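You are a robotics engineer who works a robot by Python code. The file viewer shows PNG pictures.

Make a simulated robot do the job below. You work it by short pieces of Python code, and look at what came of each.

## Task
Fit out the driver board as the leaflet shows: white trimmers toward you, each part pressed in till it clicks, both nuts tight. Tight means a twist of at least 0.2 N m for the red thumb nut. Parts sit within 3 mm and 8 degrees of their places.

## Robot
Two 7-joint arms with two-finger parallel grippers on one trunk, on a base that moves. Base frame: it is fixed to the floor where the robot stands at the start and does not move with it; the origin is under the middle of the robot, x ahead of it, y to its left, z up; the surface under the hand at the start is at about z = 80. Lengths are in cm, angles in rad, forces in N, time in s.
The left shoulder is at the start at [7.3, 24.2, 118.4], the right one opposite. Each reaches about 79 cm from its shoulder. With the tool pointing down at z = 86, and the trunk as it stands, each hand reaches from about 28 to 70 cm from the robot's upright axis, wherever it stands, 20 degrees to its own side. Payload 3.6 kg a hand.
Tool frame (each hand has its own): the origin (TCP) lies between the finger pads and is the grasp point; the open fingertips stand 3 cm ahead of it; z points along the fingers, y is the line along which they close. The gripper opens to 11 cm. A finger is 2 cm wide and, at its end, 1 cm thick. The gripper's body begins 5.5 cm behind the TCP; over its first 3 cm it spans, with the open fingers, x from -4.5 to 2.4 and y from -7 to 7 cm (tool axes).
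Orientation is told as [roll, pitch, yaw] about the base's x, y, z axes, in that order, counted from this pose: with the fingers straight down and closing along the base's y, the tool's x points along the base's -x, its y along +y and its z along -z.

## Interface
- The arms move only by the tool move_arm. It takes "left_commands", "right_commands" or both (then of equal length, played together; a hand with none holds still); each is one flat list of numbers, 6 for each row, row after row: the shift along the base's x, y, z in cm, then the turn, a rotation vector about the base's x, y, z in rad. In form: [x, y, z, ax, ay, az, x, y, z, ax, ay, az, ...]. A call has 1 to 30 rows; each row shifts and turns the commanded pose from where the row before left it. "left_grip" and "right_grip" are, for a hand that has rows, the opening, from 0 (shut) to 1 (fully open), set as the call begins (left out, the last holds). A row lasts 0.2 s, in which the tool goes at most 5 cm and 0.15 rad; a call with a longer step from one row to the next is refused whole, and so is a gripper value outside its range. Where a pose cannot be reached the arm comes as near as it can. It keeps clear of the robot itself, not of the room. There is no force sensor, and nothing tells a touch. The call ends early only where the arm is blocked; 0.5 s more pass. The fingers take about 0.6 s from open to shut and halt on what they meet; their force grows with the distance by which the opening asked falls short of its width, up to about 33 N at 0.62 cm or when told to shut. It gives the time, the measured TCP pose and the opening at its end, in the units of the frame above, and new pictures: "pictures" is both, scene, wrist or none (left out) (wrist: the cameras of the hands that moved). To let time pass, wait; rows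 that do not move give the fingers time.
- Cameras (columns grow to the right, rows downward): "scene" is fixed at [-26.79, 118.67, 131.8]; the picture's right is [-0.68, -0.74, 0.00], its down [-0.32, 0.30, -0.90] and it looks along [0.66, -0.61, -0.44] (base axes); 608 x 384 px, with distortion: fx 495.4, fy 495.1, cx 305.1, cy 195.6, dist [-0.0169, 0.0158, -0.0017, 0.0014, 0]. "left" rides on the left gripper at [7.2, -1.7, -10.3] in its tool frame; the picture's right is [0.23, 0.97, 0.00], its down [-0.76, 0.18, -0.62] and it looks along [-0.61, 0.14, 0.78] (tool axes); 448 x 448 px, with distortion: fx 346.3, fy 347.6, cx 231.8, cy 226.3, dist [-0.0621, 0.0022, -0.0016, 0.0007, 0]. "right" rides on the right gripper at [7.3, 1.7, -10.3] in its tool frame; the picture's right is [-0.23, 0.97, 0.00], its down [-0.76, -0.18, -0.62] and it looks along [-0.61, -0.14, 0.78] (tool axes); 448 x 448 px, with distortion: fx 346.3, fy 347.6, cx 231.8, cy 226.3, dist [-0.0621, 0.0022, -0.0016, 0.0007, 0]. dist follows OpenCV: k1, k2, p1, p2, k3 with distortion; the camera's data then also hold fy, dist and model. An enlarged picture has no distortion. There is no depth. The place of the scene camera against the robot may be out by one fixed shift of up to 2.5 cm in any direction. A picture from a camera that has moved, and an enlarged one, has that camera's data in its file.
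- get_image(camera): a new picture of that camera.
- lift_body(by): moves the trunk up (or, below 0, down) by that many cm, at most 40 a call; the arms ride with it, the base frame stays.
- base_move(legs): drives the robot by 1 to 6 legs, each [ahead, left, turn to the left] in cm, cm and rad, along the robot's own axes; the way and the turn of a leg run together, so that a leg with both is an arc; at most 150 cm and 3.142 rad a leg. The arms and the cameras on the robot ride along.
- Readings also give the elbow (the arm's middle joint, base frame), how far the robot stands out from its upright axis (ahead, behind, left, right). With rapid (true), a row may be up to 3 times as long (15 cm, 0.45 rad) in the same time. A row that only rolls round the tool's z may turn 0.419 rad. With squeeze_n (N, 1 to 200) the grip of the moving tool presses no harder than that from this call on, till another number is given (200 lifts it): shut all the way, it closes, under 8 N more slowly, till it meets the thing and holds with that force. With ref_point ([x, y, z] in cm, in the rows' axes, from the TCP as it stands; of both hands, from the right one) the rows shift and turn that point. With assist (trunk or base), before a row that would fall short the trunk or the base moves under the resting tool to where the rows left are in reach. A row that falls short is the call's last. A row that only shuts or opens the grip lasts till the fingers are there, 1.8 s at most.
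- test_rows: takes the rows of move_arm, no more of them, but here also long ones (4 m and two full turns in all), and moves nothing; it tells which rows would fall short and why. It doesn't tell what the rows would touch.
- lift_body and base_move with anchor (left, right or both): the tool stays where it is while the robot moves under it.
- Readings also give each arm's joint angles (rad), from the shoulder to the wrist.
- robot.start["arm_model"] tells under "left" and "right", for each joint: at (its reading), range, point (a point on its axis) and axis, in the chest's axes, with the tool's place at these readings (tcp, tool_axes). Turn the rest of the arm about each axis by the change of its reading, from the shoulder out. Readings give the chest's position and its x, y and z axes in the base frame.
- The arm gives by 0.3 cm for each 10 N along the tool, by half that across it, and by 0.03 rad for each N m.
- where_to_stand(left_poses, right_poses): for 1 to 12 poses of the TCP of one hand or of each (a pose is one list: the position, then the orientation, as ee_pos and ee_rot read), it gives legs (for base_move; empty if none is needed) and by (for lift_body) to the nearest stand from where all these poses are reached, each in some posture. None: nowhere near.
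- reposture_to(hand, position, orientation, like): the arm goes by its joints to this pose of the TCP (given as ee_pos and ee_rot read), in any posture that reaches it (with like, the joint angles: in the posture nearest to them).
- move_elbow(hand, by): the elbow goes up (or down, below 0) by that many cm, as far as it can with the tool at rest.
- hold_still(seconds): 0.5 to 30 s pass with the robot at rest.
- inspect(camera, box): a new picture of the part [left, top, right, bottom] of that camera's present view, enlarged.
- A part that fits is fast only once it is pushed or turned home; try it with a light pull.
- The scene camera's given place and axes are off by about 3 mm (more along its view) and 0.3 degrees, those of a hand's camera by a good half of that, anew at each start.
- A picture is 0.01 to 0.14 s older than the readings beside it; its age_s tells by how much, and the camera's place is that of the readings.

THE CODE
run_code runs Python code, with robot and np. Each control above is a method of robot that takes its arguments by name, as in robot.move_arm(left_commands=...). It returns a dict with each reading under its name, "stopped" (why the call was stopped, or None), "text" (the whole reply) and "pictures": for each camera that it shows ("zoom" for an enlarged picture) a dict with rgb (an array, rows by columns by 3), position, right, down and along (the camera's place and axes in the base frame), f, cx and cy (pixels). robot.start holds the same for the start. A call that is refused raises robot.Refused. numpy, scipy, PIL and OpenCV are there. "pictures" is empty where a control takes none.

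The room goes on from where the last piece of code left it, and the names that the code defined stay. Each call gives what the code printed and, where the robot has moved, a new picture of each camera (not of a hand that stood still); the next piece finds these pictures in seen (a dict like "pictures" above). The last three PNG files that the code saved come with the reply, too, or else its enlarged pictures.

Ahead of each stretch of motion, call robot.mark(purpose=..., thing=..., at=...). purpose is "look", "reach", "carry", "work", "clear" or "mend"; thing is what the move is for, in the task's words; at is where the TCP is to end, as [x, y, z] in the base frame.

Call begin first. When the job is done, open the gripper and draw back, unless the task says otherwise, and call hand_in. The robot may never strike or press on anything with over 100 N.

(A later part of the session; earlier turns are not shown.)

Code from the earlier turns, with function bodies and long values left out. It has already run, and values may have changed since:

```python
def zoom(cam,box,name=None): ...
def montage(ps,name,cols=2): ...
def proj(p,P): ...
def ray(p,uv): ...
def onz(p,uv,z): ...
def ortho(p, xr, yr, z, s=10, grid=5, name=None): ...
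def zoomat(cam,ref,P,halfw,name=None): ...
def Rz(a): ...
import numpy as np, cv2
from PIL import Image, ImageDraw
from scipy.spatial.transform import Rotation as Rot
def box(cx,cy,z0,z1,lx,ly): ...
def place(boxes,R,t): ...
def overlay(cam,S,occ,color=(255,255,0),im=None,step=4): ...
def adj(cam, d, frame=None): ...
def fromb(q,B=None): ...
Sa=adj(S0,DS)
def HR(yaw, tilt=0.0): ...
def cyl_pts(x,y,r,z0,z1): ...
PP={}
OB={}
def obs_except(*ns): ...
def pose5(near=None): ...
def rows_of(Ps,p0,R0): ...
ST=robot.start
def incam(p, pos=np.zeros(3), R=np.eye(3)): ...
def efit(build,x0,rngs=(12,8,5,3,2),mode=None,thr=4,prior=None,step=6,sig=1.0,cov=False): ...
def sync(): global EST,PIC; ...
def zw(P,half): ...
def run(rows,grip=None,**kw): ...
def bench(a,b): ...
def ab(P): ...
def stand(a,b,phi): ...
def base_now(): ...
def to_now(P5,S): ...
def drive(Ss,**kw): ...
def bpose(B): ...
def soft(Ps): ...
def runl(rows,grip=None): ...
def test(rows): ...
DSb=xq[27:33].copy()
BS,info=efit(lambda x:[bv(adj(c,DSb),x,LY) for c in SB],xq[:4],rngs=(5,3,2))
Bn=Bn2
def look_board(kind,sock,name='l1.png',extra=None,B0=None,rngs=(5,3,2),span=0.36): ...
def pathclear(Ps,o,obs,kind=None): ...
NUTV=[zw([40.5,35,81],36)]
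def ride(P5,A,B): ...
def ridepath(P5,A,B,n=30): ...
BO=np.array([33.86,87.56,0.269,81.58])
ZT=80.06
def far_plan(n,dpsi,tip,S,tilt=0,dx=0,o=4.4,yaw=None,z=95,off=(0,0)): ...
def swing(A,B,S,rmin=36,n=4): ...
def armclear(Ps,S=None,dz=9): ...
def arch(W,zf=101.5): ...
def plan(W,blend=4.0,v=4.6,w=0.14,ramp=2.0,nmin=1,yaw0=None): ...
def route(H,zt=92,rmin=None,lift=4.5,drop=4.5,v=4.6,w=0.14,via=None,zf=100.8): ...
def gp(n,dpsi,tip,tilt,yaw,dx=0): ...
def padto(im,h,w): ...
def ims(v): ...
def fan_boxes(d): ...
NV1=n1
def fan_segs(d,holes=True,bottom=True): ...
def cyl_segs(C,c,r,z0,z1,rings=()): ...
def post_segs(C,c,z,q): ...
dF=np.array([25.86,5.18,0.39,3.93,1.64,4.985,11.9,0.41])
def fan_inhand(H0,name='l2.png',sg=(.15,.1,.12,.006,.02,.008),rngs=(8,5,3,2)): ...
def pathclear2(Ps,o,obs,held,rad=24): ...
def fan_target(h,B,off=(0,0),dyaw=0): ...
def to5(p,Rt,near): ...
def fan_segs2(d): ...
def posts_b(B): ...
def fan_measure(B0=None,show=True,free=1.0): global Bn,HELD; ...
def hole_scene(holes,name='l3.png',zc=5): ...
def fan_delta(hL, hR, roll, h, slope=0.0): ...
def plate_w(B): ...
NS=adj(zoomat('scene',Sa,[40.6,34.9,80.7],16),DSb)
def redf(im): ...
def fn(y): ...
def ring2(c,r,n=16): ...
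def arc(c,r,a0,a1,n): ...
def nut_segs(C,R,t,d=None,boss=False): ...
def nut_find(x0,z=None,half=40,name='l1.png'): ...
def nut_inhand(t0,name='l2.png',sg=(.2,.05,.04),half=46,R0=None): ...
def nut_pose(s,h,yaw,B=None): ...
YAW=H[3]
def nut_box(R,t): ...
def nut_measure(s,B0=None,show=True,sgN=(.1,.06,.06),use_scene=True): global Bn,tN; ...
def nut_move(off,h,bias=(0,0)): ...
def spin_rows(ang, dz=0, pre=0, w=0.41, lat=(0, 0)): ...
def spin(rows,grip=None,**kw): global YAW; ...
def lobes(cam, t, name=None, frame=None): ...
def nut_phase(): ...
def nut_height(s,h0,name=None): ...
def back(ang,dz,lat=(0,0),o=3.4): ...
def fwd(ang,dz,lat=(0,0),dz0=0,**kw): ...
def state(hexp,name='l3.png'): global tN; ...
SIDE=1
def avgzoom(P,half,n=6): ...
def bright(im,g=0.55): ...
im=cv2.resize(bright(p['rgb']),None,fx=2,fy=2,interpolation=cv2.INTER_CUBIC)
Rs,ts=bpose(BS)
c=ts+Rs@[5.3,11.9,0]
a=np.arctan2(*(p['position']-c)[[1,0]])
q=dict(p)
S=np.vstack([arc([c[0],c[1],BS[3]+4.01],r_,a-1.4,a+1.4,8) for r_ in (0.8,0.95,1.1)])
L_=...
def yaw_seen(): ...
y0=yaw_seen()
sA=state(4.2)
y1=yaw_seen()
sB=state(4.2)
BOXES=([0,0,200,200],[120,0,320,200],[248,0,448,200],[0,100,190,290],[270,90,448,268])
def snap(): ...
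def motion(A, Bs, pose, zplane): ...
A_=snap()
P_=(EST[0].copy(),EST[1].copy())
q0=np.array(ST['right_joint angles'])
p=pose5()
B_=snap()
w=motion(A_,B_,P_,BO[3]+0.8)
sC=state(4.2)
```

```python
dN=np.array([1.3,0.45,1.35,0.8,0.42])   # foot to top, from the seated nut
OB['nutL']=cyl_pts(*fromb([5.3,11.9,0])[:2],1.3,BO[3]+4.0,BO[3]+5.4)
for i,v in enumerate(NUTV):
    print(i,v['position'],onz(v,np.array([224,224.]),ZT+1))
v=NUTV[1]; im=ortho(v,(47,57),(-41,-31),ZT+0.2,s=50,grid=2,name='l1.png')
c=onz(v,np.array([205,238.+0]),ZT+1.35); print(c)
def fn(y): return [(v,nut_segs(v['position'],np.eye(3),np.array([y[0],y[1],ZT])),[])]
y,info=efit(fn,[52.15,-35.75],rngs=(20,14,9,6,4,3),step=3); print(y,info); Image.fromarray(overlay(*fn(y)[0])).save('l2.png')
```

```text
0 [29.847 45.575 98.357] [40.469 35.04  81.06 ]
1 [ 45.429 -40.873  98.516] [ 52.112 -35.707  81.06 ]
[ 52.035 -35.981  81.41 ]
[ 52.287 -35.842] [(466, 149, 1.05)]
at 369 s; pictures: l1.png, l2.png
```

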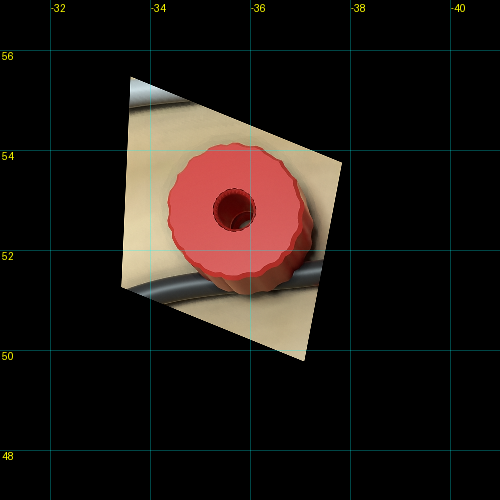

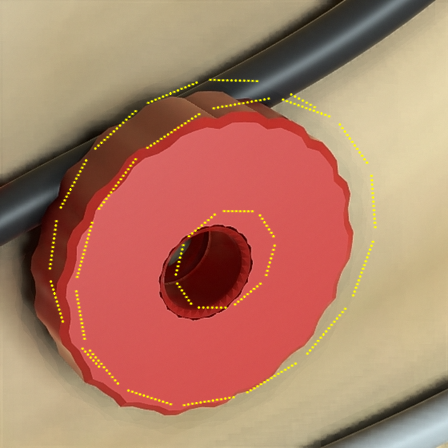

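```python
PP['N2']=np.array([52.34,-36.02,1.8]); OB['N2']=cyl_pts(52.34,-36.02,1.3,80.06,81.4)
print(YAW,pose5(YAW))
for S in (stand(6,22,15),stand(5,18,17),stand(7,25,12)):
    G,pre,rows,t=far_plan('N2',0,0.48,S,0,0,3.8,yaw=1.8,z=97,off=(0,0)); print(ab(S),'links ride',min(armclear([p],base_now()+(S-base_now())*u)[0] for p,u in zip(ridepath(pre,base_now(),S),np.linspace(0,1,30))))
```

```text
-0.8167439246602101 [ 35.833 100.396  89.05   -0.82    0.   ]
G [ 52.34 -36.02  83.54   1.8    0.  ] r 53.2 pre ab [46.38  -6.113] 24 every row is in reach arm (0.31, 'pins', 2, 21.0) ride (1.56, 'pins', 2, 0.0) grasp [('brass2', (1.99, 3)), ('brass4', (10.98, 6)), ('silver2', (17.85, 5))]
[ 6. 22.] links ride 13.9
G [ 52.34 -36.02  83.54   1.8    0.  ] r 50.1 pre ab [44.934 -3.382] 24 every row is in reach arm (1.1, 'pins', 0, 22.0) ride (1.05, 'pins', 0, 0.7) grasp [('brass2', (1.99, 3)), ('brass4', (10.98, 6)), ('silver2', (17.85, 5))]
[ 5. 18.] links ride 14.7
G [ 52.34 -36.02  83.54   1.8    0.  ] r 55.3 pre ab [49.22  -7.127] 24 every row is in reach arm (1.02, 'pins', 2, 20.7) ride (2.61, 'pins', 2, 0.0) grasp [('brass2', (1.99, 3)), ('brass4', (10.98, 6)), ('silver2', (17.85, 5))]
[ 7. 25.] links ride 12.3
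at 369 s; pictures: scene
```

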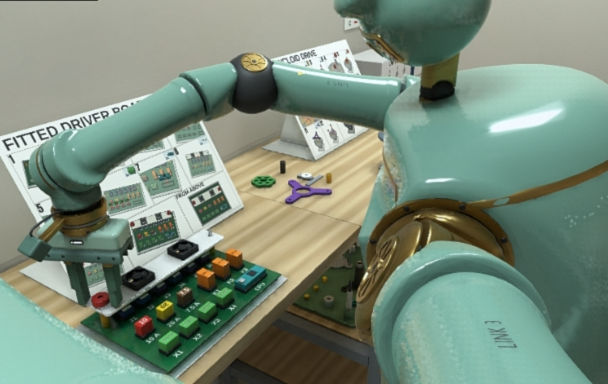

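```python
SF_=stand(6,21,15)
G=gp('N2',0,0.48,0,1.8); Q=G.copy(); Q[2]=100.5; Q[:2]+=bench(-1.5,0); pre=to_now(Q,SF_); a=pose5(YAW); A=a.copy(); A[2]=95.5
mid=arch(swing(A,pre,base_now(),36,n=6),101.5)
Ps,rows=plan([A]+mid+[pre],blend=[3]+[8]*6,yaw0=YAW); g=to_now(G,SF_)
t=test(np.vstack([rows,rows_of([g],pre[:3],HR(*pre[3:]))])); print(len(rows),t,pathclear2(np.vstack([a,Ps]),3.8,OB,[]),armclear(Ps),pathclear(ridepath(pre,base_now(),SF_),3.8,OB)); print(Ps[:4])
assert t.startswith('every')
robot.mark(purpose='reach',thing='red thumb nut',at=list(G[:3]))
runl(rows); YAW=pre[3]
h0=base_now()[2]; r=drive([SF_]); YAW+=base_now()[2]-h0
assert r['stopped'] is None
H=G+[0,0,4,0,0]; a=pose5(YAW); B=H.copy(); B[2]=H[2]+5
Ps,rw=plan([B,H],blend=3,v=3.8,yaw0=YAW); Ps,rw=soft(Ps); t=test(np.vstack([rw,[0,0,-4.2,0,0,0]])); c=pathclear(Ps,3.8,OB); print(len(rw),t,c); assert t.startswith('every') and c[0]>0.5
run(rw); YAW=H[3]; sync()
c_=zw(np.array([52.34,-36.02,81]),60); print(onz(c_,np.array([224,224.]),81.4)); montage([c_,PIC['rgb']],'l1.png')
```

```text
25 every row is in reach [('plate', (0.45, 0, 0.0)), ('nutL', (0.59, 2, 0.3)), ('posts', (1.5, 0, 0.0)), ('placed', (1.91, 0, 0.0)), ('pins', (3.32, 0, 25.0)), ('disc', (8.25, 0, 25.0))] (11.3, 13) (3.32, 'pins', 0, 0.0)
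[[ 35.833 100.396  90.591  -0.82    0.   ]
 [ 35.852 100.192  93.873  -0.815   0.   ]
 [ 36.194  96.555  95.696  -0.716   0.   ]
 [ 36.612  92.177  95.919  -0.598   0.   ]]
t 374.6 pose [ 44.695   6.766 100.536   1.837   0.001] miss [ 0.069 -0.034  0.036] [ 0.001  0.002 -0.   ] open 3.87 stop None 
   q [1.941, 2.007, -1.168, 1.162, 2.452, -2.697, -1.037] elbow [20.91, 18.34, 107.98]
t 378.0 legs [[-14.272, -39.651, -0.037]] base [-0.05 21.83  0.53] ab [ 5.69  21.075] phi 15.1 stop None pose [ 50.811 -36.756 100.569   1.796  -0.002] out [41.6, 32.2, 60.3, 85.3]
7 every row is in reach (3.18, 'brass2', 2, 6.0)
t 379.7 pose [ 52.544 -35.912  87.442   1.796  -0.002] miss [ 0.204  0.108 -0.098] [-0.002 -0.    -0.004] open 3.87 stop None 
   q [2.243, 2.08, -1.691, 1.23, 2.042, -2.152, -1.382] elbow [26.53, -23.59, 102.52]
[ 52.351 -36.235  81.4  ]
at 380 s; pictures: scene, right, left, l1.png
```

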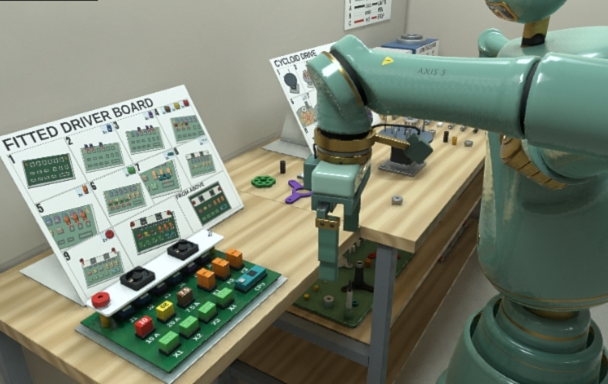

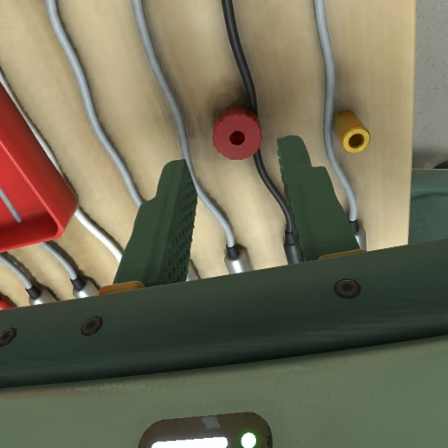

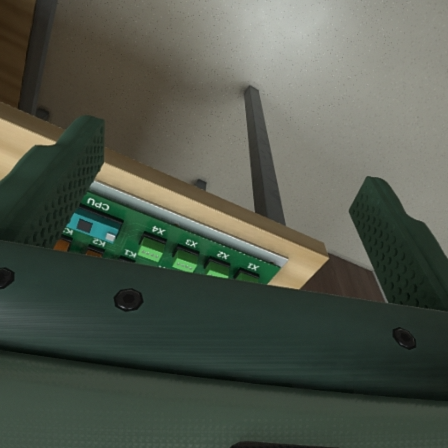

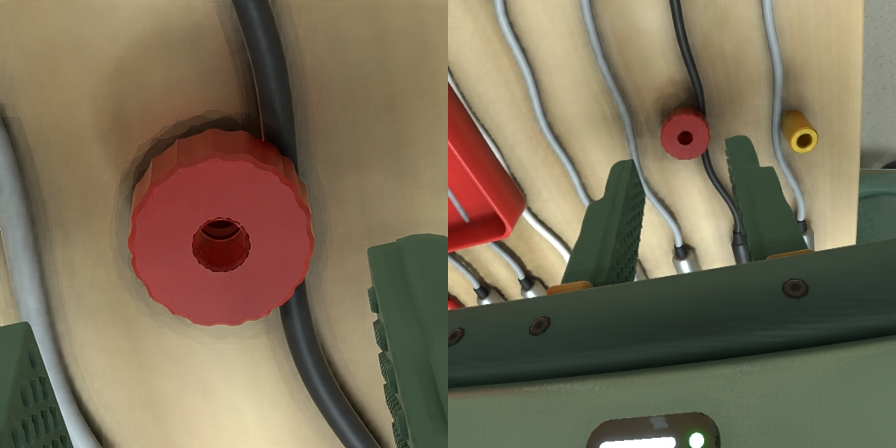

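```python
p0=onz(c_,np.array([221,244.]),ZT+1.35); xN=nut_find(p0[:2]); PP['N2'][:2]=xN
print('bin corner',onz(PIC,np.array([78,205.]),83),onz(PIC,np.array([78,205.]),80.1))
G=gp('N2',0,0.5,0,1.8); G[3]=pose5(YAW)[3]
Ps,rows=plan([G+[0,0,2,0,0],G],v=1.6,blend=1.5,ramp=1.5,yaw0=YAW); t=test(rows); print(t,pathclear(Ps,3.8,obs_except('N2'))); assert t.startswith('every')
run(rows); YAW=G[3]
tN=EST[1].T@(np.array([*xN,ZT])-EST[0]); print('expected',tN)
tN,_=nut_inhand(tN,sg=(.2,.2,.05))
```

```text
nut [ 52.395 -35.945] [(420, 359, 1.39)]
bin corner [ 60.908 -32.957  83.   ] [ 62.511 -30.931  80.1  ]
every row is in reach (2.05, 'brass2', 3, 3.0)
t 380.9 pose [ 52.319 -35.994  83.699   1.796  -0.001] miss [-0.075 -0.049  0.139] [-0.002  0.001 -0.   ] open 3.87 stop None 
   q [2.3, 2.103, -1.819, 1.215, 1.96, -2.016, -1.468] elbow [25.95, -23.78, 101.55]
expected [-0.036 -0.09   3.639]
nut in hand [-0.117 -0.041  3.672] [(429, 386, 1.11)]
at 381 s; pictures: scene, right, l1.png, l2.png
```

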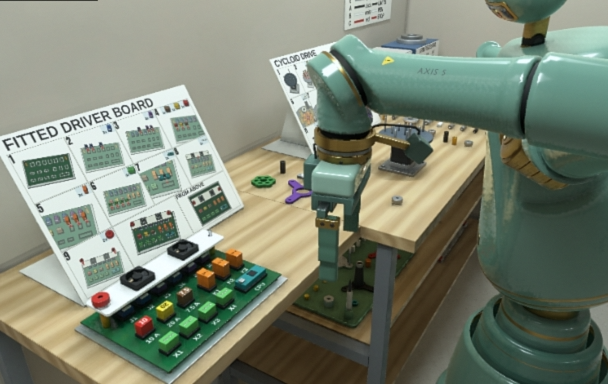

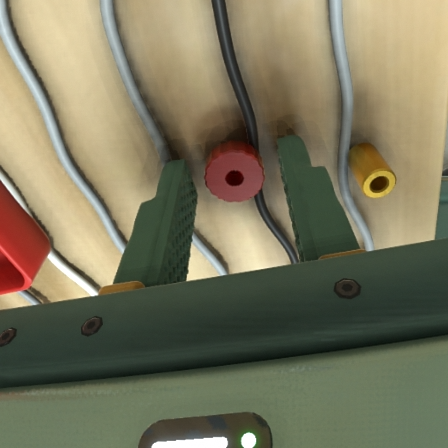

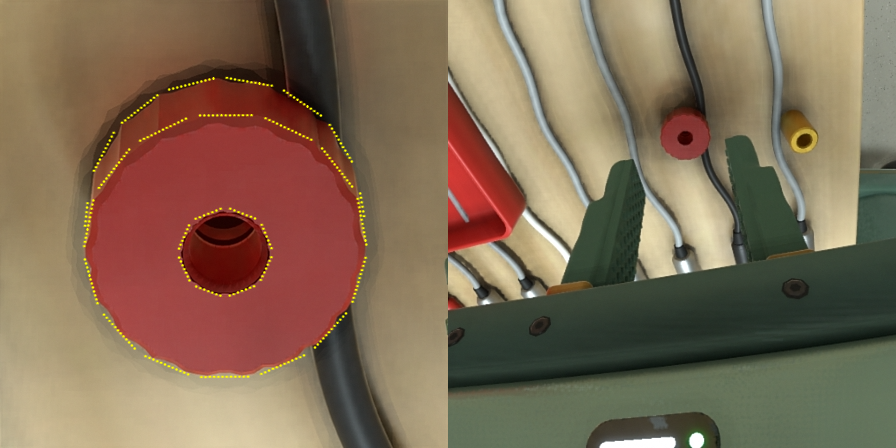

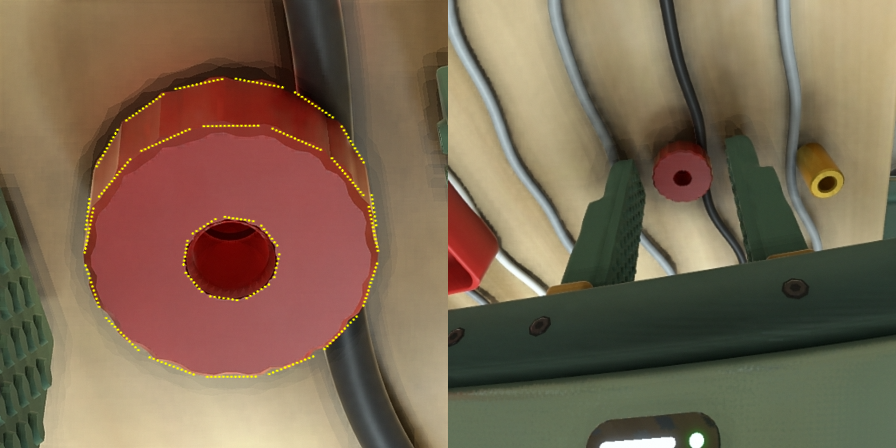

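```python
d=EST[1]@np.array([tN[0]+0.02,0,0.17]); run(np.array([[*d,0,0,0]]))
run(np.zeros(6),grip=0); OB.pop('N2')
tN,cN0=nut_inhand(np.array([-0.02,0,3.5]),sg=(.2,.05,.15))
D2=stand(8.5,62.5,17)
a=pose5(YAW); A=a.copy(); A[2]+=8; U=a.copy(); U[2]=101; U[:2]+=bench(-3,1.5); U[3]+=0.4
Ps,rows=plan([A,U],blend=3,v=4,ramp=2.5,yaw0=YAW); nb=[(np.eye(3),tN-[0,0,.7],np.array([1.3,1.3,.7]))]
print(len(rows),test(rows),pathclear2(np.vstack([a,Ps]),2.5,OB,nb)[:2],pathclear2(ridepath(U,base_now(),D2),2.5,OB,nb)[:2],min(armclear([p],base_now()+(D2-base_now())*u)[0] for p,u in zip(ridepath(U,base_now(),D2),np.linspace(0,1,30))))
print(ride(U,base_now(),D2))
```

```text
t 381.6 pose [ 52.231 -35.943  83.421   1.796  -0.002] miss [-0.067 -0.043 -0.108] [-0.    -0.     0.001] open 3.87 stop None 
   q [2.3, 2.11, -1.82, 1.22, 1.957, -2.012, -1.47] elbow [26.03, -23.67, 101.22]
t 382.1 pose [ 52.141 -36.007  83.442   1.804  -0.003] miss [-0.089 -0.064  0.021] [-0.001  0.     0.008] open 2.41 stop None 
   q [2.302, 2.108, -1.822, 1.218, 1.957, -2.011, -1.478] elbow [26.03, -23.67, 101.22]
nut in hand [-0.105  0.004  3.517] [(295, 261, 1.17)]
8 every row is in reach [('brass2', (2.37, 3, 0.0)), ('brass4', (10.95, 6, 0.0))] [('pins', (3.27, 9, 29.0)), ('disc', (8.23, 9, 29.0))] 18.4
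[ 42.529   6.958 101.      2.237  -0.003]
at 382 s; pictures: scene, right, l2.png
```

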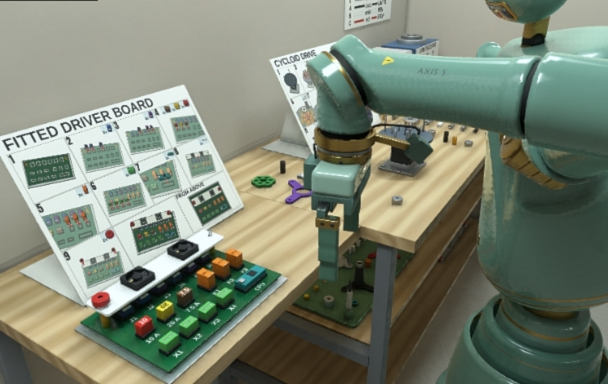

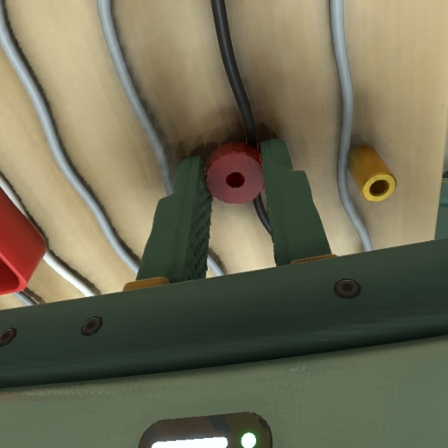

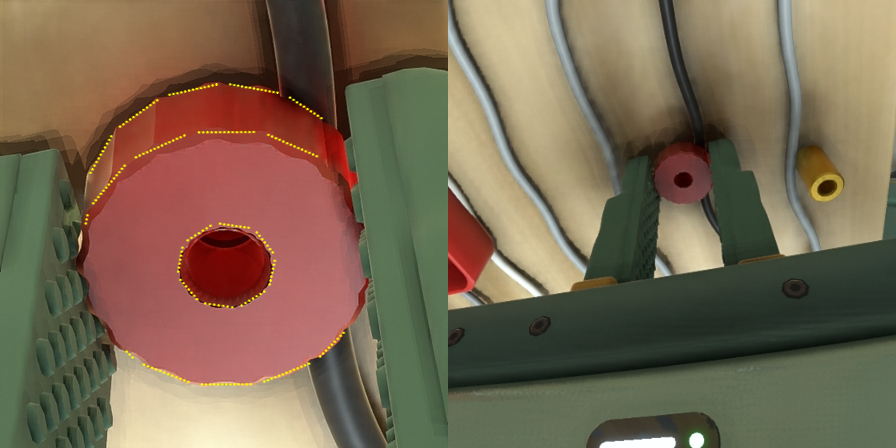

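```python
robot.mark(purpose='carry',thing='red thumb nut',at=list(nut_pose(-1,4.7,5.2)[:3]))
assert test(rows).startswith('every')
run(rows); YAW=U[3]; h0=base_now()[2]; r=drive([D2]); YAW+=base_now()[2]-h0; assert r['stopped'] is None
tN,cN0=nut_inhand(tN,sg=(.1,.05,.15))
RMIN=38
for yw in (5.0,5.2,5.35):
    H=nut_pose(-1,5.85,yw); Ps,rows=route(H,zt=93,drop=4,zf=101.5); Ps,rows=soft(Ps)
    sp=np.array([[0,0,-1.3,0,0,0]]+[[0,0,0,0,0,-1.2]]*5); print(yw,len(rows),test(np.vstack([rows,sp])))
print(pathclear2(np.vstack([pose5(YAW),Ps]),2.5,OB,nb))
Z=nut_pose(-1,4.0,5.2); print(pathclear2([Z+[0,0,0,-a,0] for a in np.linspace(0,6.2,25)],3.8,OB,[]))
```

```text
t 384.1 pose [ 48.772 -35.15  101.067   2.205  -0.002] miss [-0.08   0.199  0.067] [ 0.002 -0.001  0.001] open 2.42 stop None 
   q [1.731, 2.136, -1.155, 1.311, 2.482, -2.454, -1.55] elbow [23.45, -24.81, 110.45]
t 387.0 legs [[14.147, 39.006, 0.033]] base [-8.02  62.42   0.565] ab [ 8.671 62.333] phi 17.1 stop None pose [ 42.46    7.029 100.917   2.236  -0.003] out [41.6, 32.7, 60.2, 84.0]
nut in hand [-0.092  0.006  3.478] [(299, 262, 1.05)]
arm links (10.9, 12)
5.0 24 every row is in reach
arm links (10.9, 12)
5.2 25 every row is in reach
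arm links (10.9, 13)
5.35 26 every row is in reach
[('posts', (0.51, 9, 26.0)), ('plate', (1.79, 9, 26.0)), ('pins', (3.09, 9, 1.0)), ('placed', (3.17, 9, 26.0)), ('disc', (8.15, 9, 0.0)), ('leaf1', (9.16, 2, 26.0))]
[('plate', (0.46, 2, 24.0)), ('posts', (1.3, 0, 20.3)), ('placed', (1.76, 2, 22.3)), ('leaf1', (7.51, 6, 5.7)), ('nutL', (16.6, 6, 23.7))]
at 387 s; pictures: scene, right, left, l2.png
```

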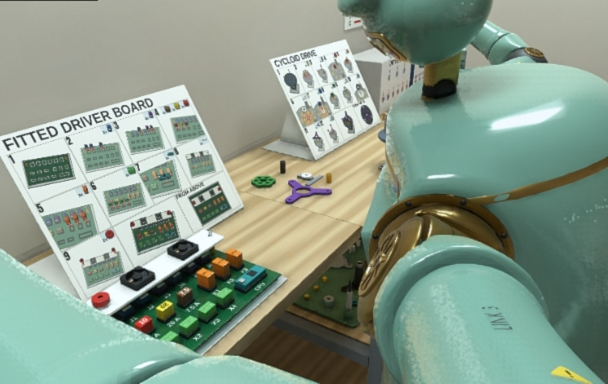

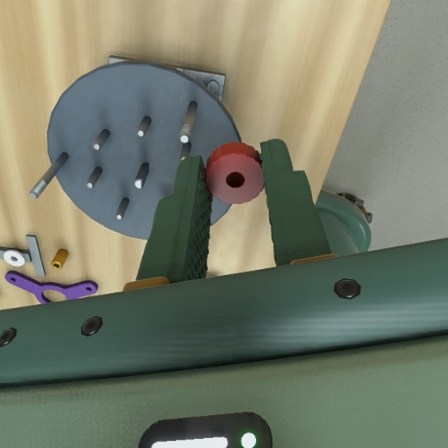

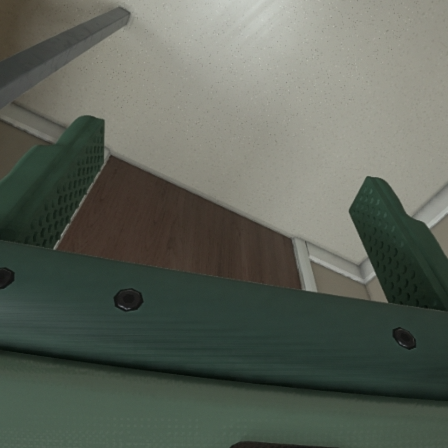

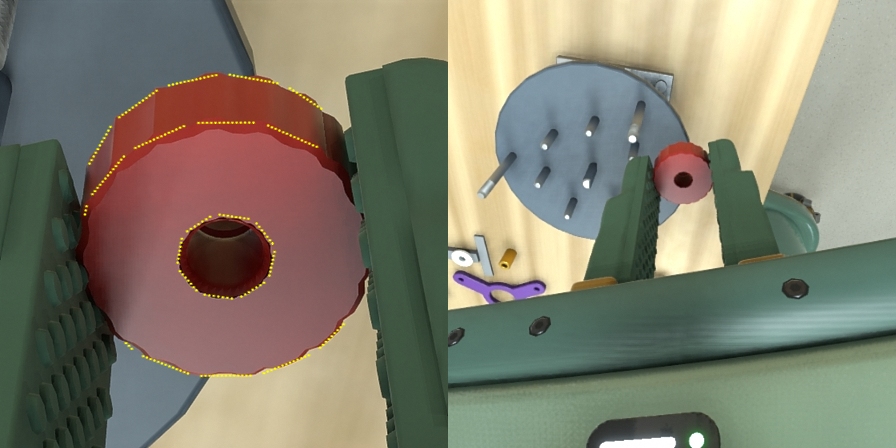

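```python
H=nut_pose(-1,5.9,5.15); Ps,rows=route(H,zt=93,drop=4,zf=101.5); Ps,rows=soft(Ps)
t=test(np.vstack([rows,sp])); c=pathclear2(np.vstack([pose5(YAW),Ps]),2.5,OB,nb); print(t,c); assert t.startswith('every') and c[0][1][0]>0.4
runl(rows); YAW=H[3]; print(ST["right joints allow a turn about the tool's z of"])
def nut_box(R,t): return sum([place([box(0,0,0.45,1.35,1.85,1.85)],R@Rz(k*np.pi/8),t) for k in range(4)],[])
PLATE=(Rz(np.pi/2),np.array([5.3-0.06,0.0,3.64])); SIDE=-1
off,ax=nut_measure(-1)
```

```text
arm links (10.9, 12)
every row is in reach [('posts', (0.56, 9, 25.0)), ('plate', (1.84, 9, 25.0)), ('pins', (3.09, 9, 1.0)), ('placed', (3.26, 9, 25.0)), ('disc', (8.15, 9, 0.0)), ('leaf1', (9.23, 2, 25.0))]
t 392.2 pose [42.042 77.742 91.13  -1.139  0.002] miss [-0.046  0.165  0.172] [-0.003  0.002 -0.006] open 2.42 stop None 
   q [1.566, 0.571, -1.178, 1.85, 2.323, -2.384, -2.47] elbow [44.8, 50.21, 102.19]
[6.283, -0.873]
board [ 0.013 -0.014 -0.001  0.021] [0.003 0.005] nut in hand [-0.08   0.01   3.457] plate [0.026 0.046] scene [-0.045  0.044] [(215, 165, 0.76), (89, 88, 0.05), (76, 76, 0.11), (0, 0, 0), (54, 54, 0.11), (49, 43, 0.49), (187, 169, 0.49)]
nut off [-0.031  0.226  6.148] axis [ 0.001 -0.007 -1.   ]
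at 392 s; pictures: scene, right, l1.png, l2.png
```

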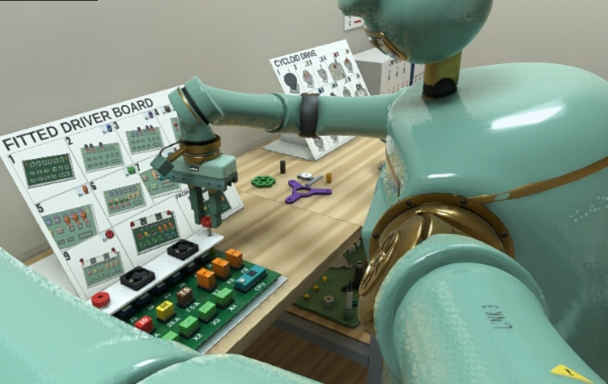

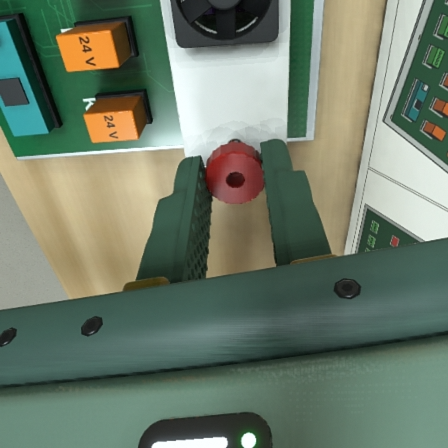

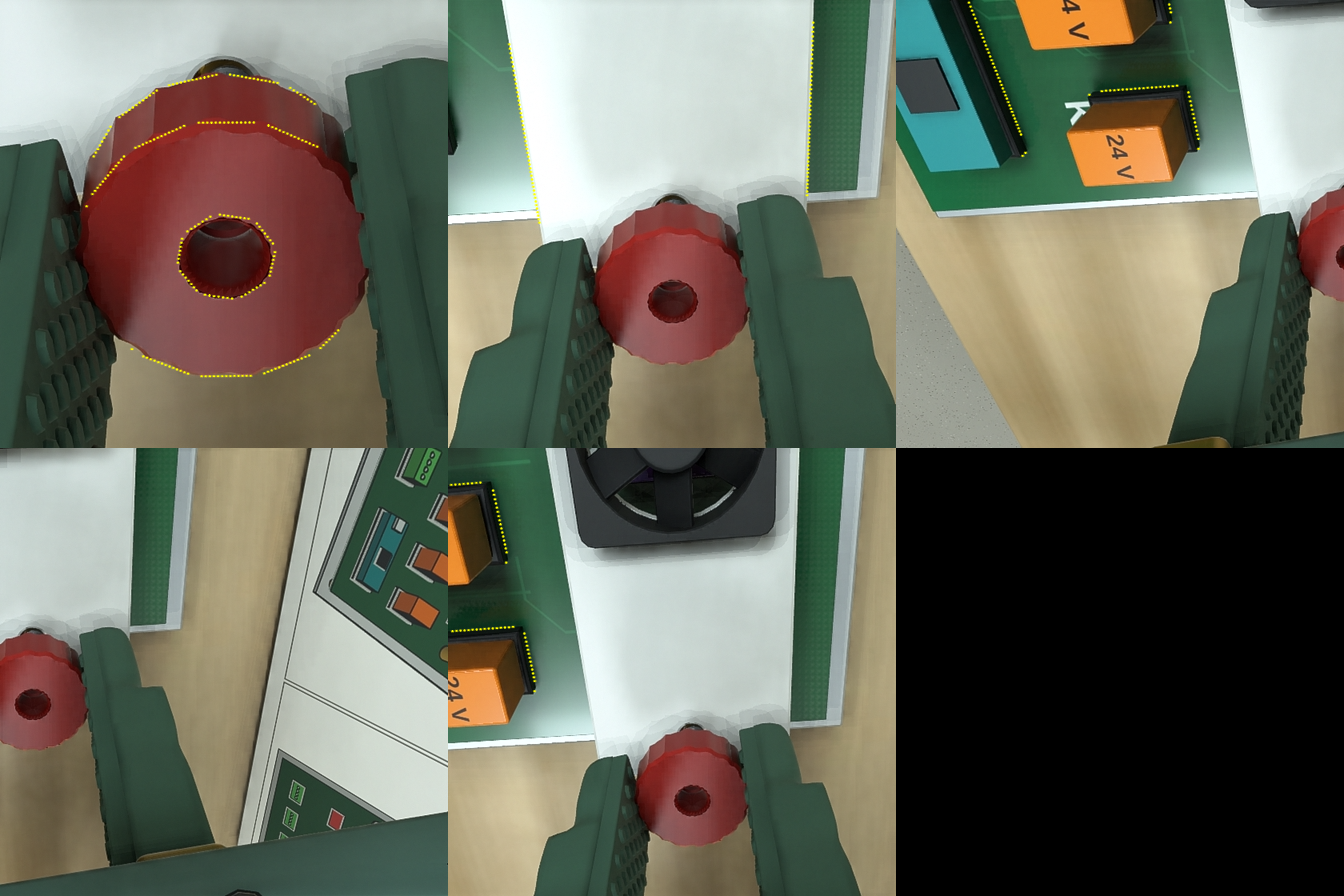

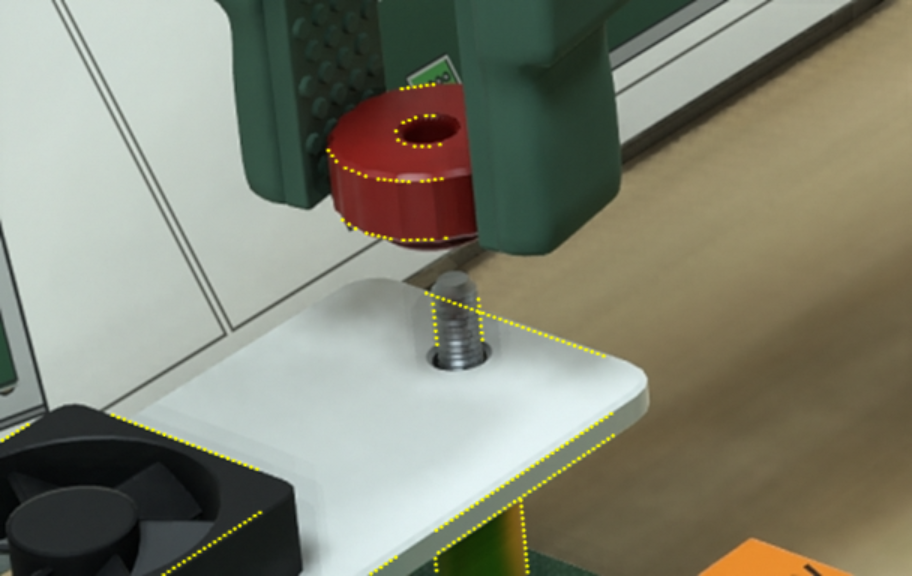

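```python
def about_nut(rows):
    # add the small shifts that keep the nut's own axis in place during the turn
    e=(HR(YAW)@tN)*[1,1,0]; rows=rows.copy()
    for r in rows: e2=Rz(r[5])@e; r[:2]+=(e-e2)[:2]; e=e2
    return rows
dp=nut_move(off,4.56); print(dp)
rows=np.array([[*(dp*[.5,.5,.15]),0,0,.12],[*(dp*[.4,.4,.17]),0,0,.13],[*(dp*[.1,.1,.17]),0,0,.1],[0,0,dp[2]*.18,0,0,0],[0,0,dp[2]*.18,0,0,0],[0,0,dp[2]*.15,0,0,0]])
spin(about_nut(rows)); print(ST["right joints allow a turn about the tool's z of"])
off,ax=nut_measure(-1,Bn,sgN=(.04,.03,.02)); print(nut_height(-1,off[2]))
```

```text
[ 0.081 -0.205 -1.589]
t 393.6 pose [42.147 77.38  89.578 -0.79  -0.002] miss [ 0.044 -0.137  0.037] [ 0.002  0.002 -0.   ] open 2.41 stop None 
   q [1.464, 0.557, -1.1, 1.855, 2.302, -2.464, -2.787] elbow [44.11, 50.18, 99.4]
[6.283, -0.349]
board [ 0.027 -0.089 -0.001  0.043] [-0.001  0.003] nut in hand [-0.071  0.01   3.445] plate [0.018 0.071] scene [-0.031  0.028] [(215, 160, 0.72), (128, 127, 0.29), (40, 40, 0.14), (0, 0, 0), (43, 43, 0.05), (74, 64, 1.02), (142, 126, 0.26)]
nut off [ 0.009 -0.077  4.523] axis [-0.001  0.    -1.   ]
(np.float64(4.579595540246169), [(99, 97, 0.58)])
at 394 s; pictures: scene, right, l1.png, l2.png
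```

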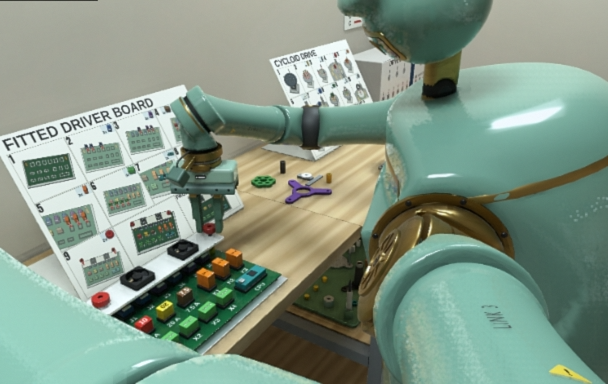

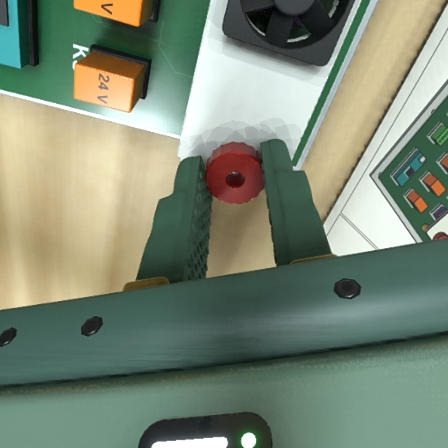

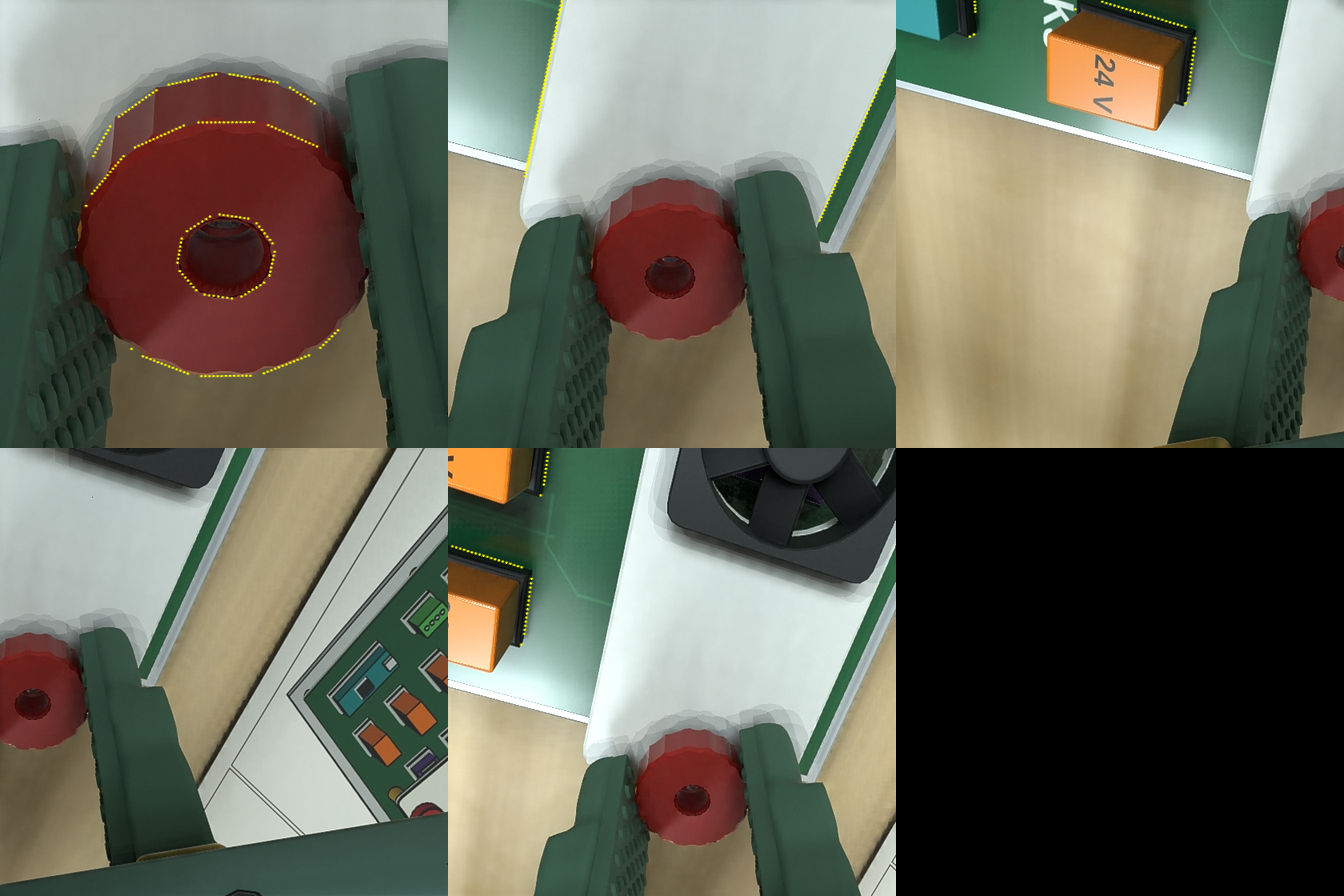

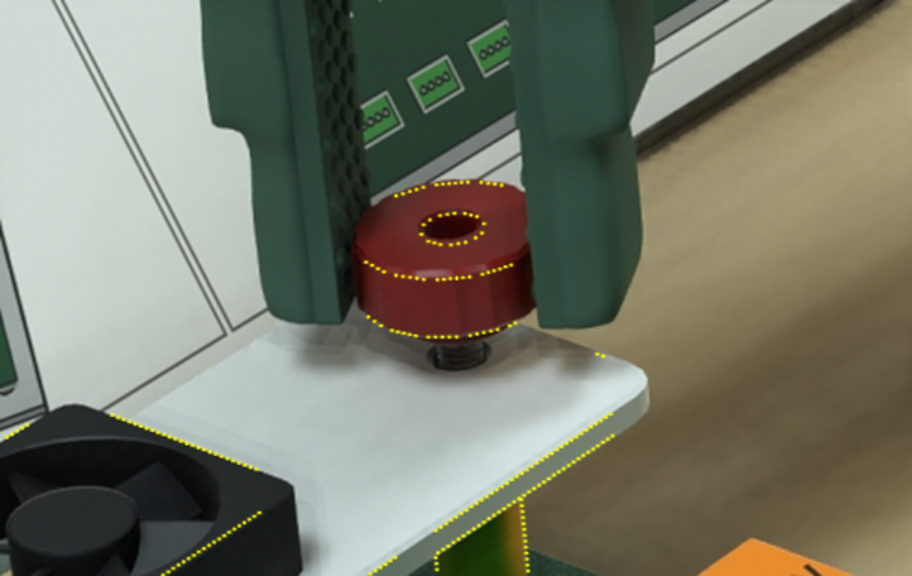

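```python
robot.mark(purpose='work',thing='red thumb nut',at=list(nut_pose(-1,4.05,0)[:3]))
rows=about_nut(spin_rows(-6.0,dz=-0.1,pre=-0.25)); Rb,tb=bpose(Bn); rows[:2,:2]+=(Rb@[0,0.02,0])[:2]
print(test(rows)); spin(rows)
s1=state(4.37); hN=s1[0]
off,ax=nut_measure(-1,Bn,sgN=(.04,.03,.04))
```

```text
every row is in reach
t 397.2 pose [42.156 77.411 89.312 -0.5    0.004] miss [0.03  0.009 0.084] [ 0.002 -0.007  0.007] open 2.43 stop None 
   q [2.299, 0.506, -2.173, 1.861, 2.271, -1.34, 2.594] elbow [42.75, 50.44, 119.72]
nut in hand [-0.104  0.002  3.502] [(301, 273, 1.29)]
  h 4.359 [(111, 104, 0.58)] lobe phase [-0.081  0.015  0.011] open 2.43 [0.698, -6.283]
board [ 0.194  0.027 -0.014 -0.045] [0.002 0.004] nut in hand [-0.097  0.003  3.478] plate [0.028 0.055] scene [-0.041  0.043] [(216, 153, 0.94), (91, 91, 0.22), (12, 12, 0.3), (0, 0, 0), (45, 45, 0.14), (85, 78, 0.61), (147, 129, 0.24)]
nut off [ 0.043 -0.045  4.357] axis [ 0.008 -0.004 -1.   ]
at 397 s; pictures: scene, right, l3.png, l1.png, l2.png
```

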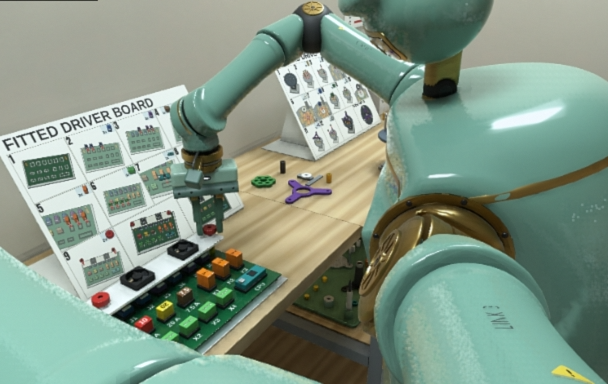

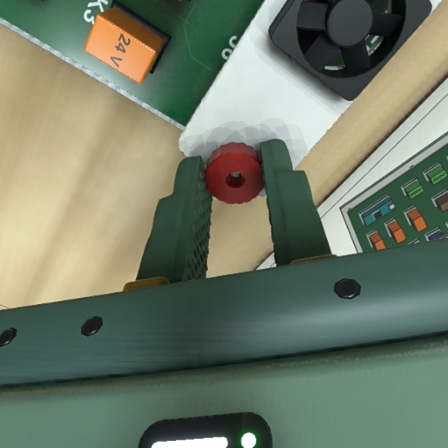

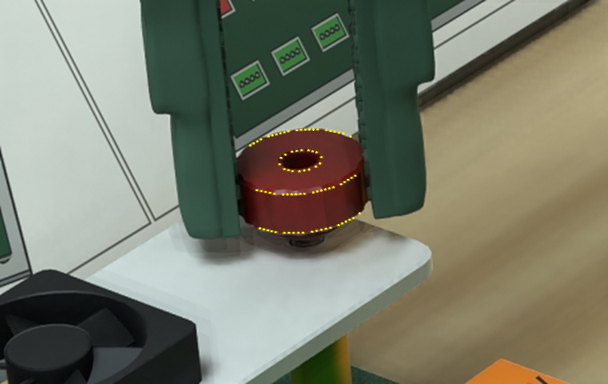

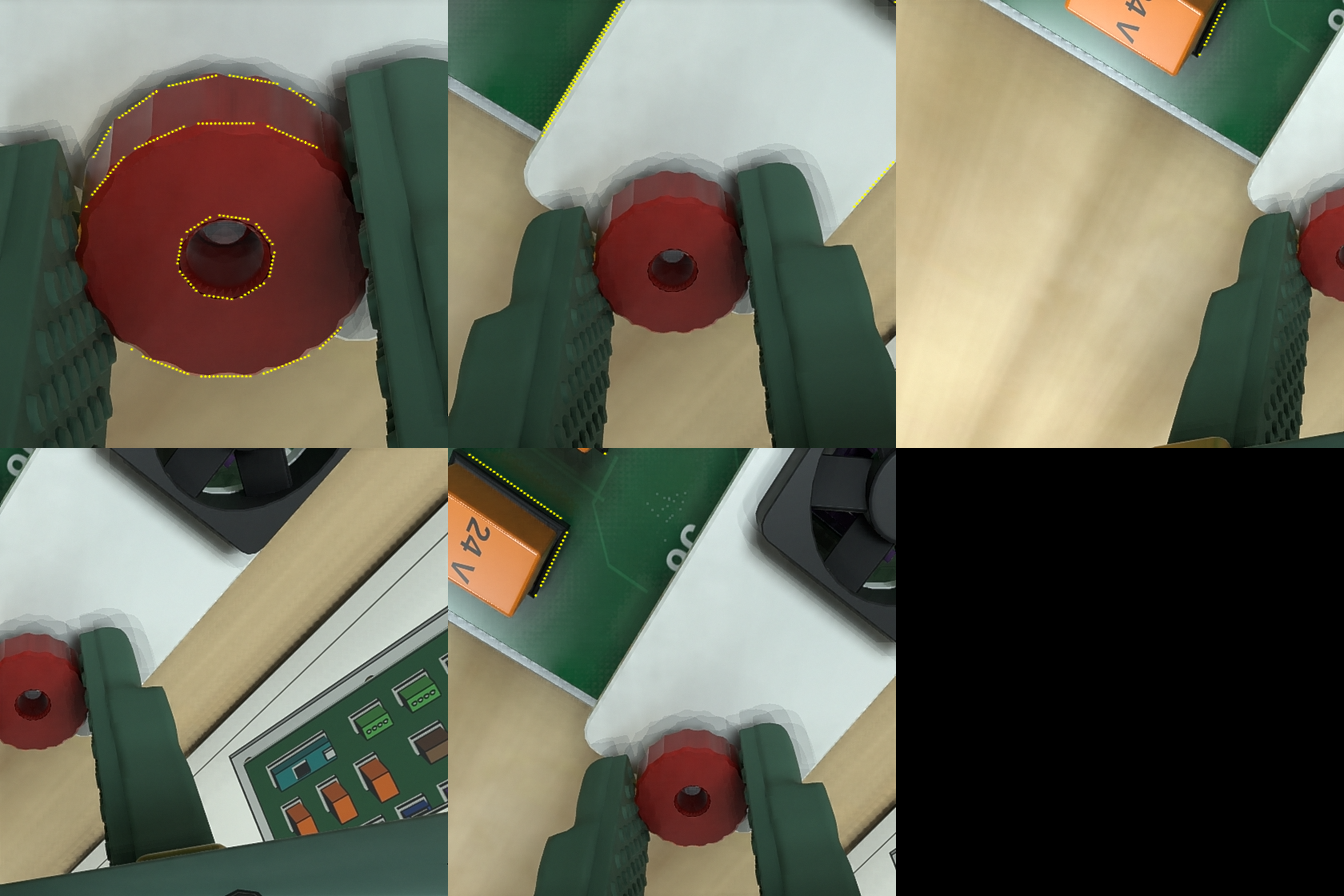

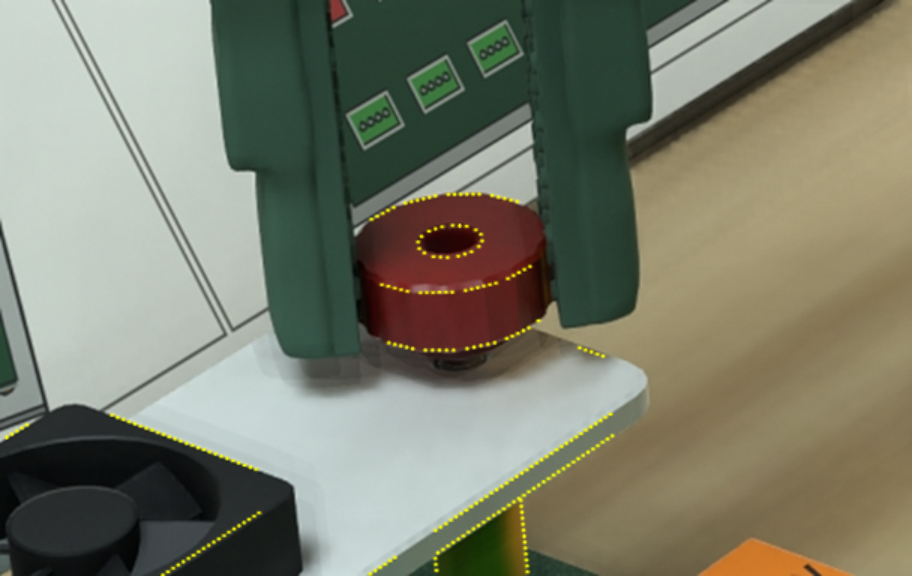

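```python
l=HR(YAW)@np.array([tN[0]+0.02,0,0])
for i in range(3):
    back(6.05 if i==0 else 6.2,0.08 if i==0 else 0.02,lat=l[:2] if i==0 else (0,0))
    if i==0:
        s0=state(hN); assert abs(s0[0]-hN)<0.04 and abs(tN[0])<0.25 and abs(tN[1])<0.25
    fwd(6.2,-0.099); s1=state(hN-0.099); ran=hN-s1[0]; hN=s1[0]; print('stroke',i,'ran',round(ran,3))
    if ran<0.075: break
Image.fromarray(s1[2]['rgb']).save('l2.png')
```

```text
t 401.3 pose [42.099 77.369 89.198 -0.732  0.002] miss [-0.125 -0.005 -0.195] [-0.     0.003  0.001] open 3.42 stop None 
   q [1.456, 0.559, -1.094, 1.868, 2.293, -2.47, -2.836] elbow [44.01, 49.69, 98.88]
nut in hand [-0.115  0.099  3.335] [(434, 374, 1.31)]
  h 4.36 [(164, 158, 0.56)] lobe phase [0.166 0.015 0.011] open 3.42 [6.283, -0.349]
t 405.5 pose [42.197 77.384 89.153 -0.656  0.003] miss [0.099 0.016 0.054] [ 0.    -0.002 -0.008] open 2.48 stop None 
   q [2.302, 0.503, -2.187, 1.861, 2.267, -1.323, 2.742] elbow [43.01, 50.83, 120.08]
nut in hand [-0.04   0.002  3.28 ] [(313, 268, 1.1)]
  h 4.263 [(109, 104, 0.5)] lobe phase [0.088 0.019 0.011] open 2.48 [0.524, -6.283]
stroke 0 ran 0.096
t 409.7 pose [42.205 77.418 89.053 -0.732 -0.003] miss [ 0.007  0.034 -0.12 ] [0.005 0.003 0.007] open 3.38 stop None 
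   q [1.436, 0.553, -1.079, 1.862, 2.285, -2.478, -2.841] elbow [44.17, 49.89, 98.95]
t 413.9 pose [42.235 77.377 88.934 -0.653  0.   ] miss [ 0.03  -0.041 -0.02 ] [-0.002 -0.002 -0.004] open 2.49 stop None 
   q [2.307, 0.499, -2.197, 1.862, 2.267, -1.309, 2.733] elbow [43.18, 50.77, 119.87]
nut in hand [-0.052  0.004  3.243] [(314, 274, 1.2)]
  h 4.162 [(110, 103, 0.78)] lobe phase [0.16  0.018 0.012] open 2.49 [0.524, -6.283]
stroke 1 ran 0.101
t 418.3 pose [42.223 77.387 88.917 -0.734 -0.002] miss [-0.012  0.01  -0.037] [-0.003  0.005  0.002] open 3.38 stop None 
   q [1.449, 0.557, -1.094, 1.859, 2.285, -2.459, -2.85] elbow [44.26, 49.73, 99.12]
t 423.0 pose [42.264 77.39  88.749 -0.663  0.001] miss [ 0.041  0.002 -0.069] [ 0.    -0.004 -0.013] open 2.48 stop None 
   q [2.3, 0.501, -2.194, 1.859, 2.265, -1.314, 2.744] elbow [43.26, 50.97, 119.46]
nut in hand [-0.021 -0.001  3.264] [(314, 266, 1.24)]
  h 4.058 [(110, 98, 0.92)] lobe phase [-0.103  0.019  0.013] open 2.48 [0.524, -6.283]
stroke 2 ran 0.105
at 423 s; pictures: scene, right, l3.png, l2.png
```

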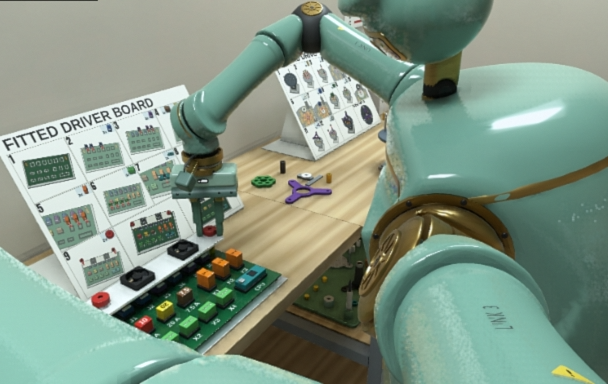

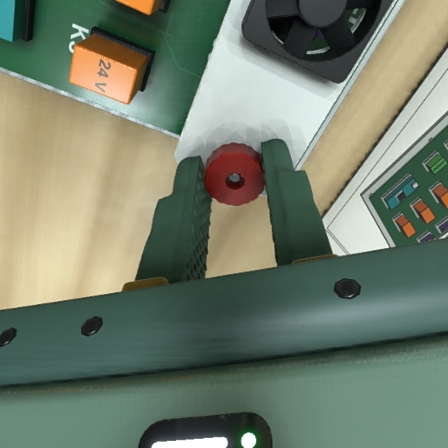

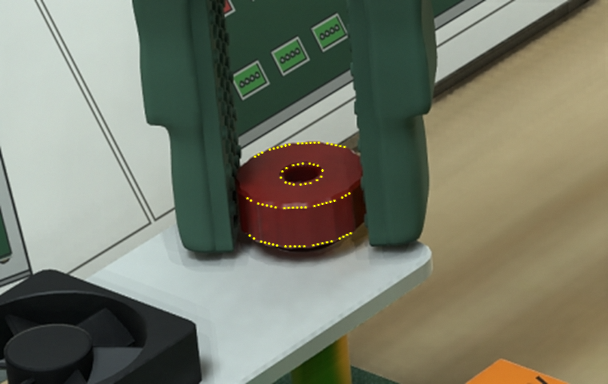

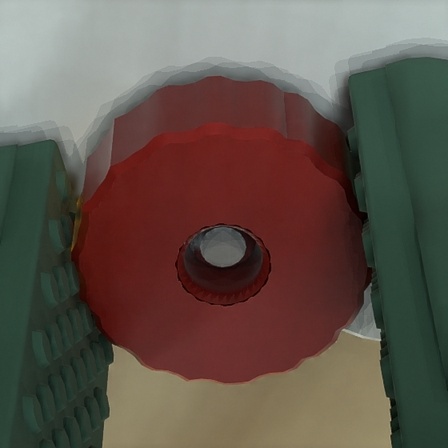

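```python
back(2.4,0.14)
fwd(2.25,-0.02); sA=state(4.05); y0=pose5(YAW)[3]
spin(np.array([[0,0,0,0,0,-0.05]]*3)); sB=state(4.05); y1=pose5(YAW)[3]
dph=(sB[1]-sA[1]+0.1)%(np.pi/9)-0.1; print('ran',hN-sB[0],'hand turned',y1-y0,'knurl against hand',dph)
montage([sA[2],sB[2]],'l2.png')
```

```text
t 425.1 pose [42.109 77.258 88.904  1.752  0.007] miss [-0.156 -0.131  0.016] [0.005 0.001 0.015] open 3.37 stop None 
   q [1.958, 0.632, -1.744, 1.869, 2.176, -1.737, 0.567] elbow [45.4, 48.49, 111.31]
t 427.3 pose [42.109 77.465 88.906 -0.501 -0.   ] miss [0.    0.206 0.022] [ 0.004  0.006 -0.002] open 2.5 stop None 
   q [2.267, 0.52, -2.145, 1.862, 2.251, -1.36, 2.613] elbow [43.51, 50.72, 118.74]
nut in hand [0.161 0.061 2.884] [(336, 200, 1.3)]
  h 4.055 [(113, 99, 0.67)] lobe phase [0.137 0.016 0.012] open 2.5 [0.698, -6.283]
t 428.3 pose [42.108 77.453 88.913 -0.652  0.003] miss [-0.001 -0.012  0.007] [-0.001 -0.004 -0.001] open 2.46 stop None 
   q [2.292, 0.504, -2.176, 1.862, 2.257, -1.332, 2.751] elbow [43.3, 51.03, 119.49]
nut in hand [ 0.006 -0.     3.152] [(317, 207, 1.06)]
  h 4.054 [(108, 95, 0.86)] lobe phase [-0.03   0.013  0.01 ] open 2.46 [0.524, -6.283]
ran 0.004177430557577466 hand turned -0.1512223910779552 knurl against hand 0.1822776535778989
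at 428 s; pictures: scene, l3.png, l2.png
```

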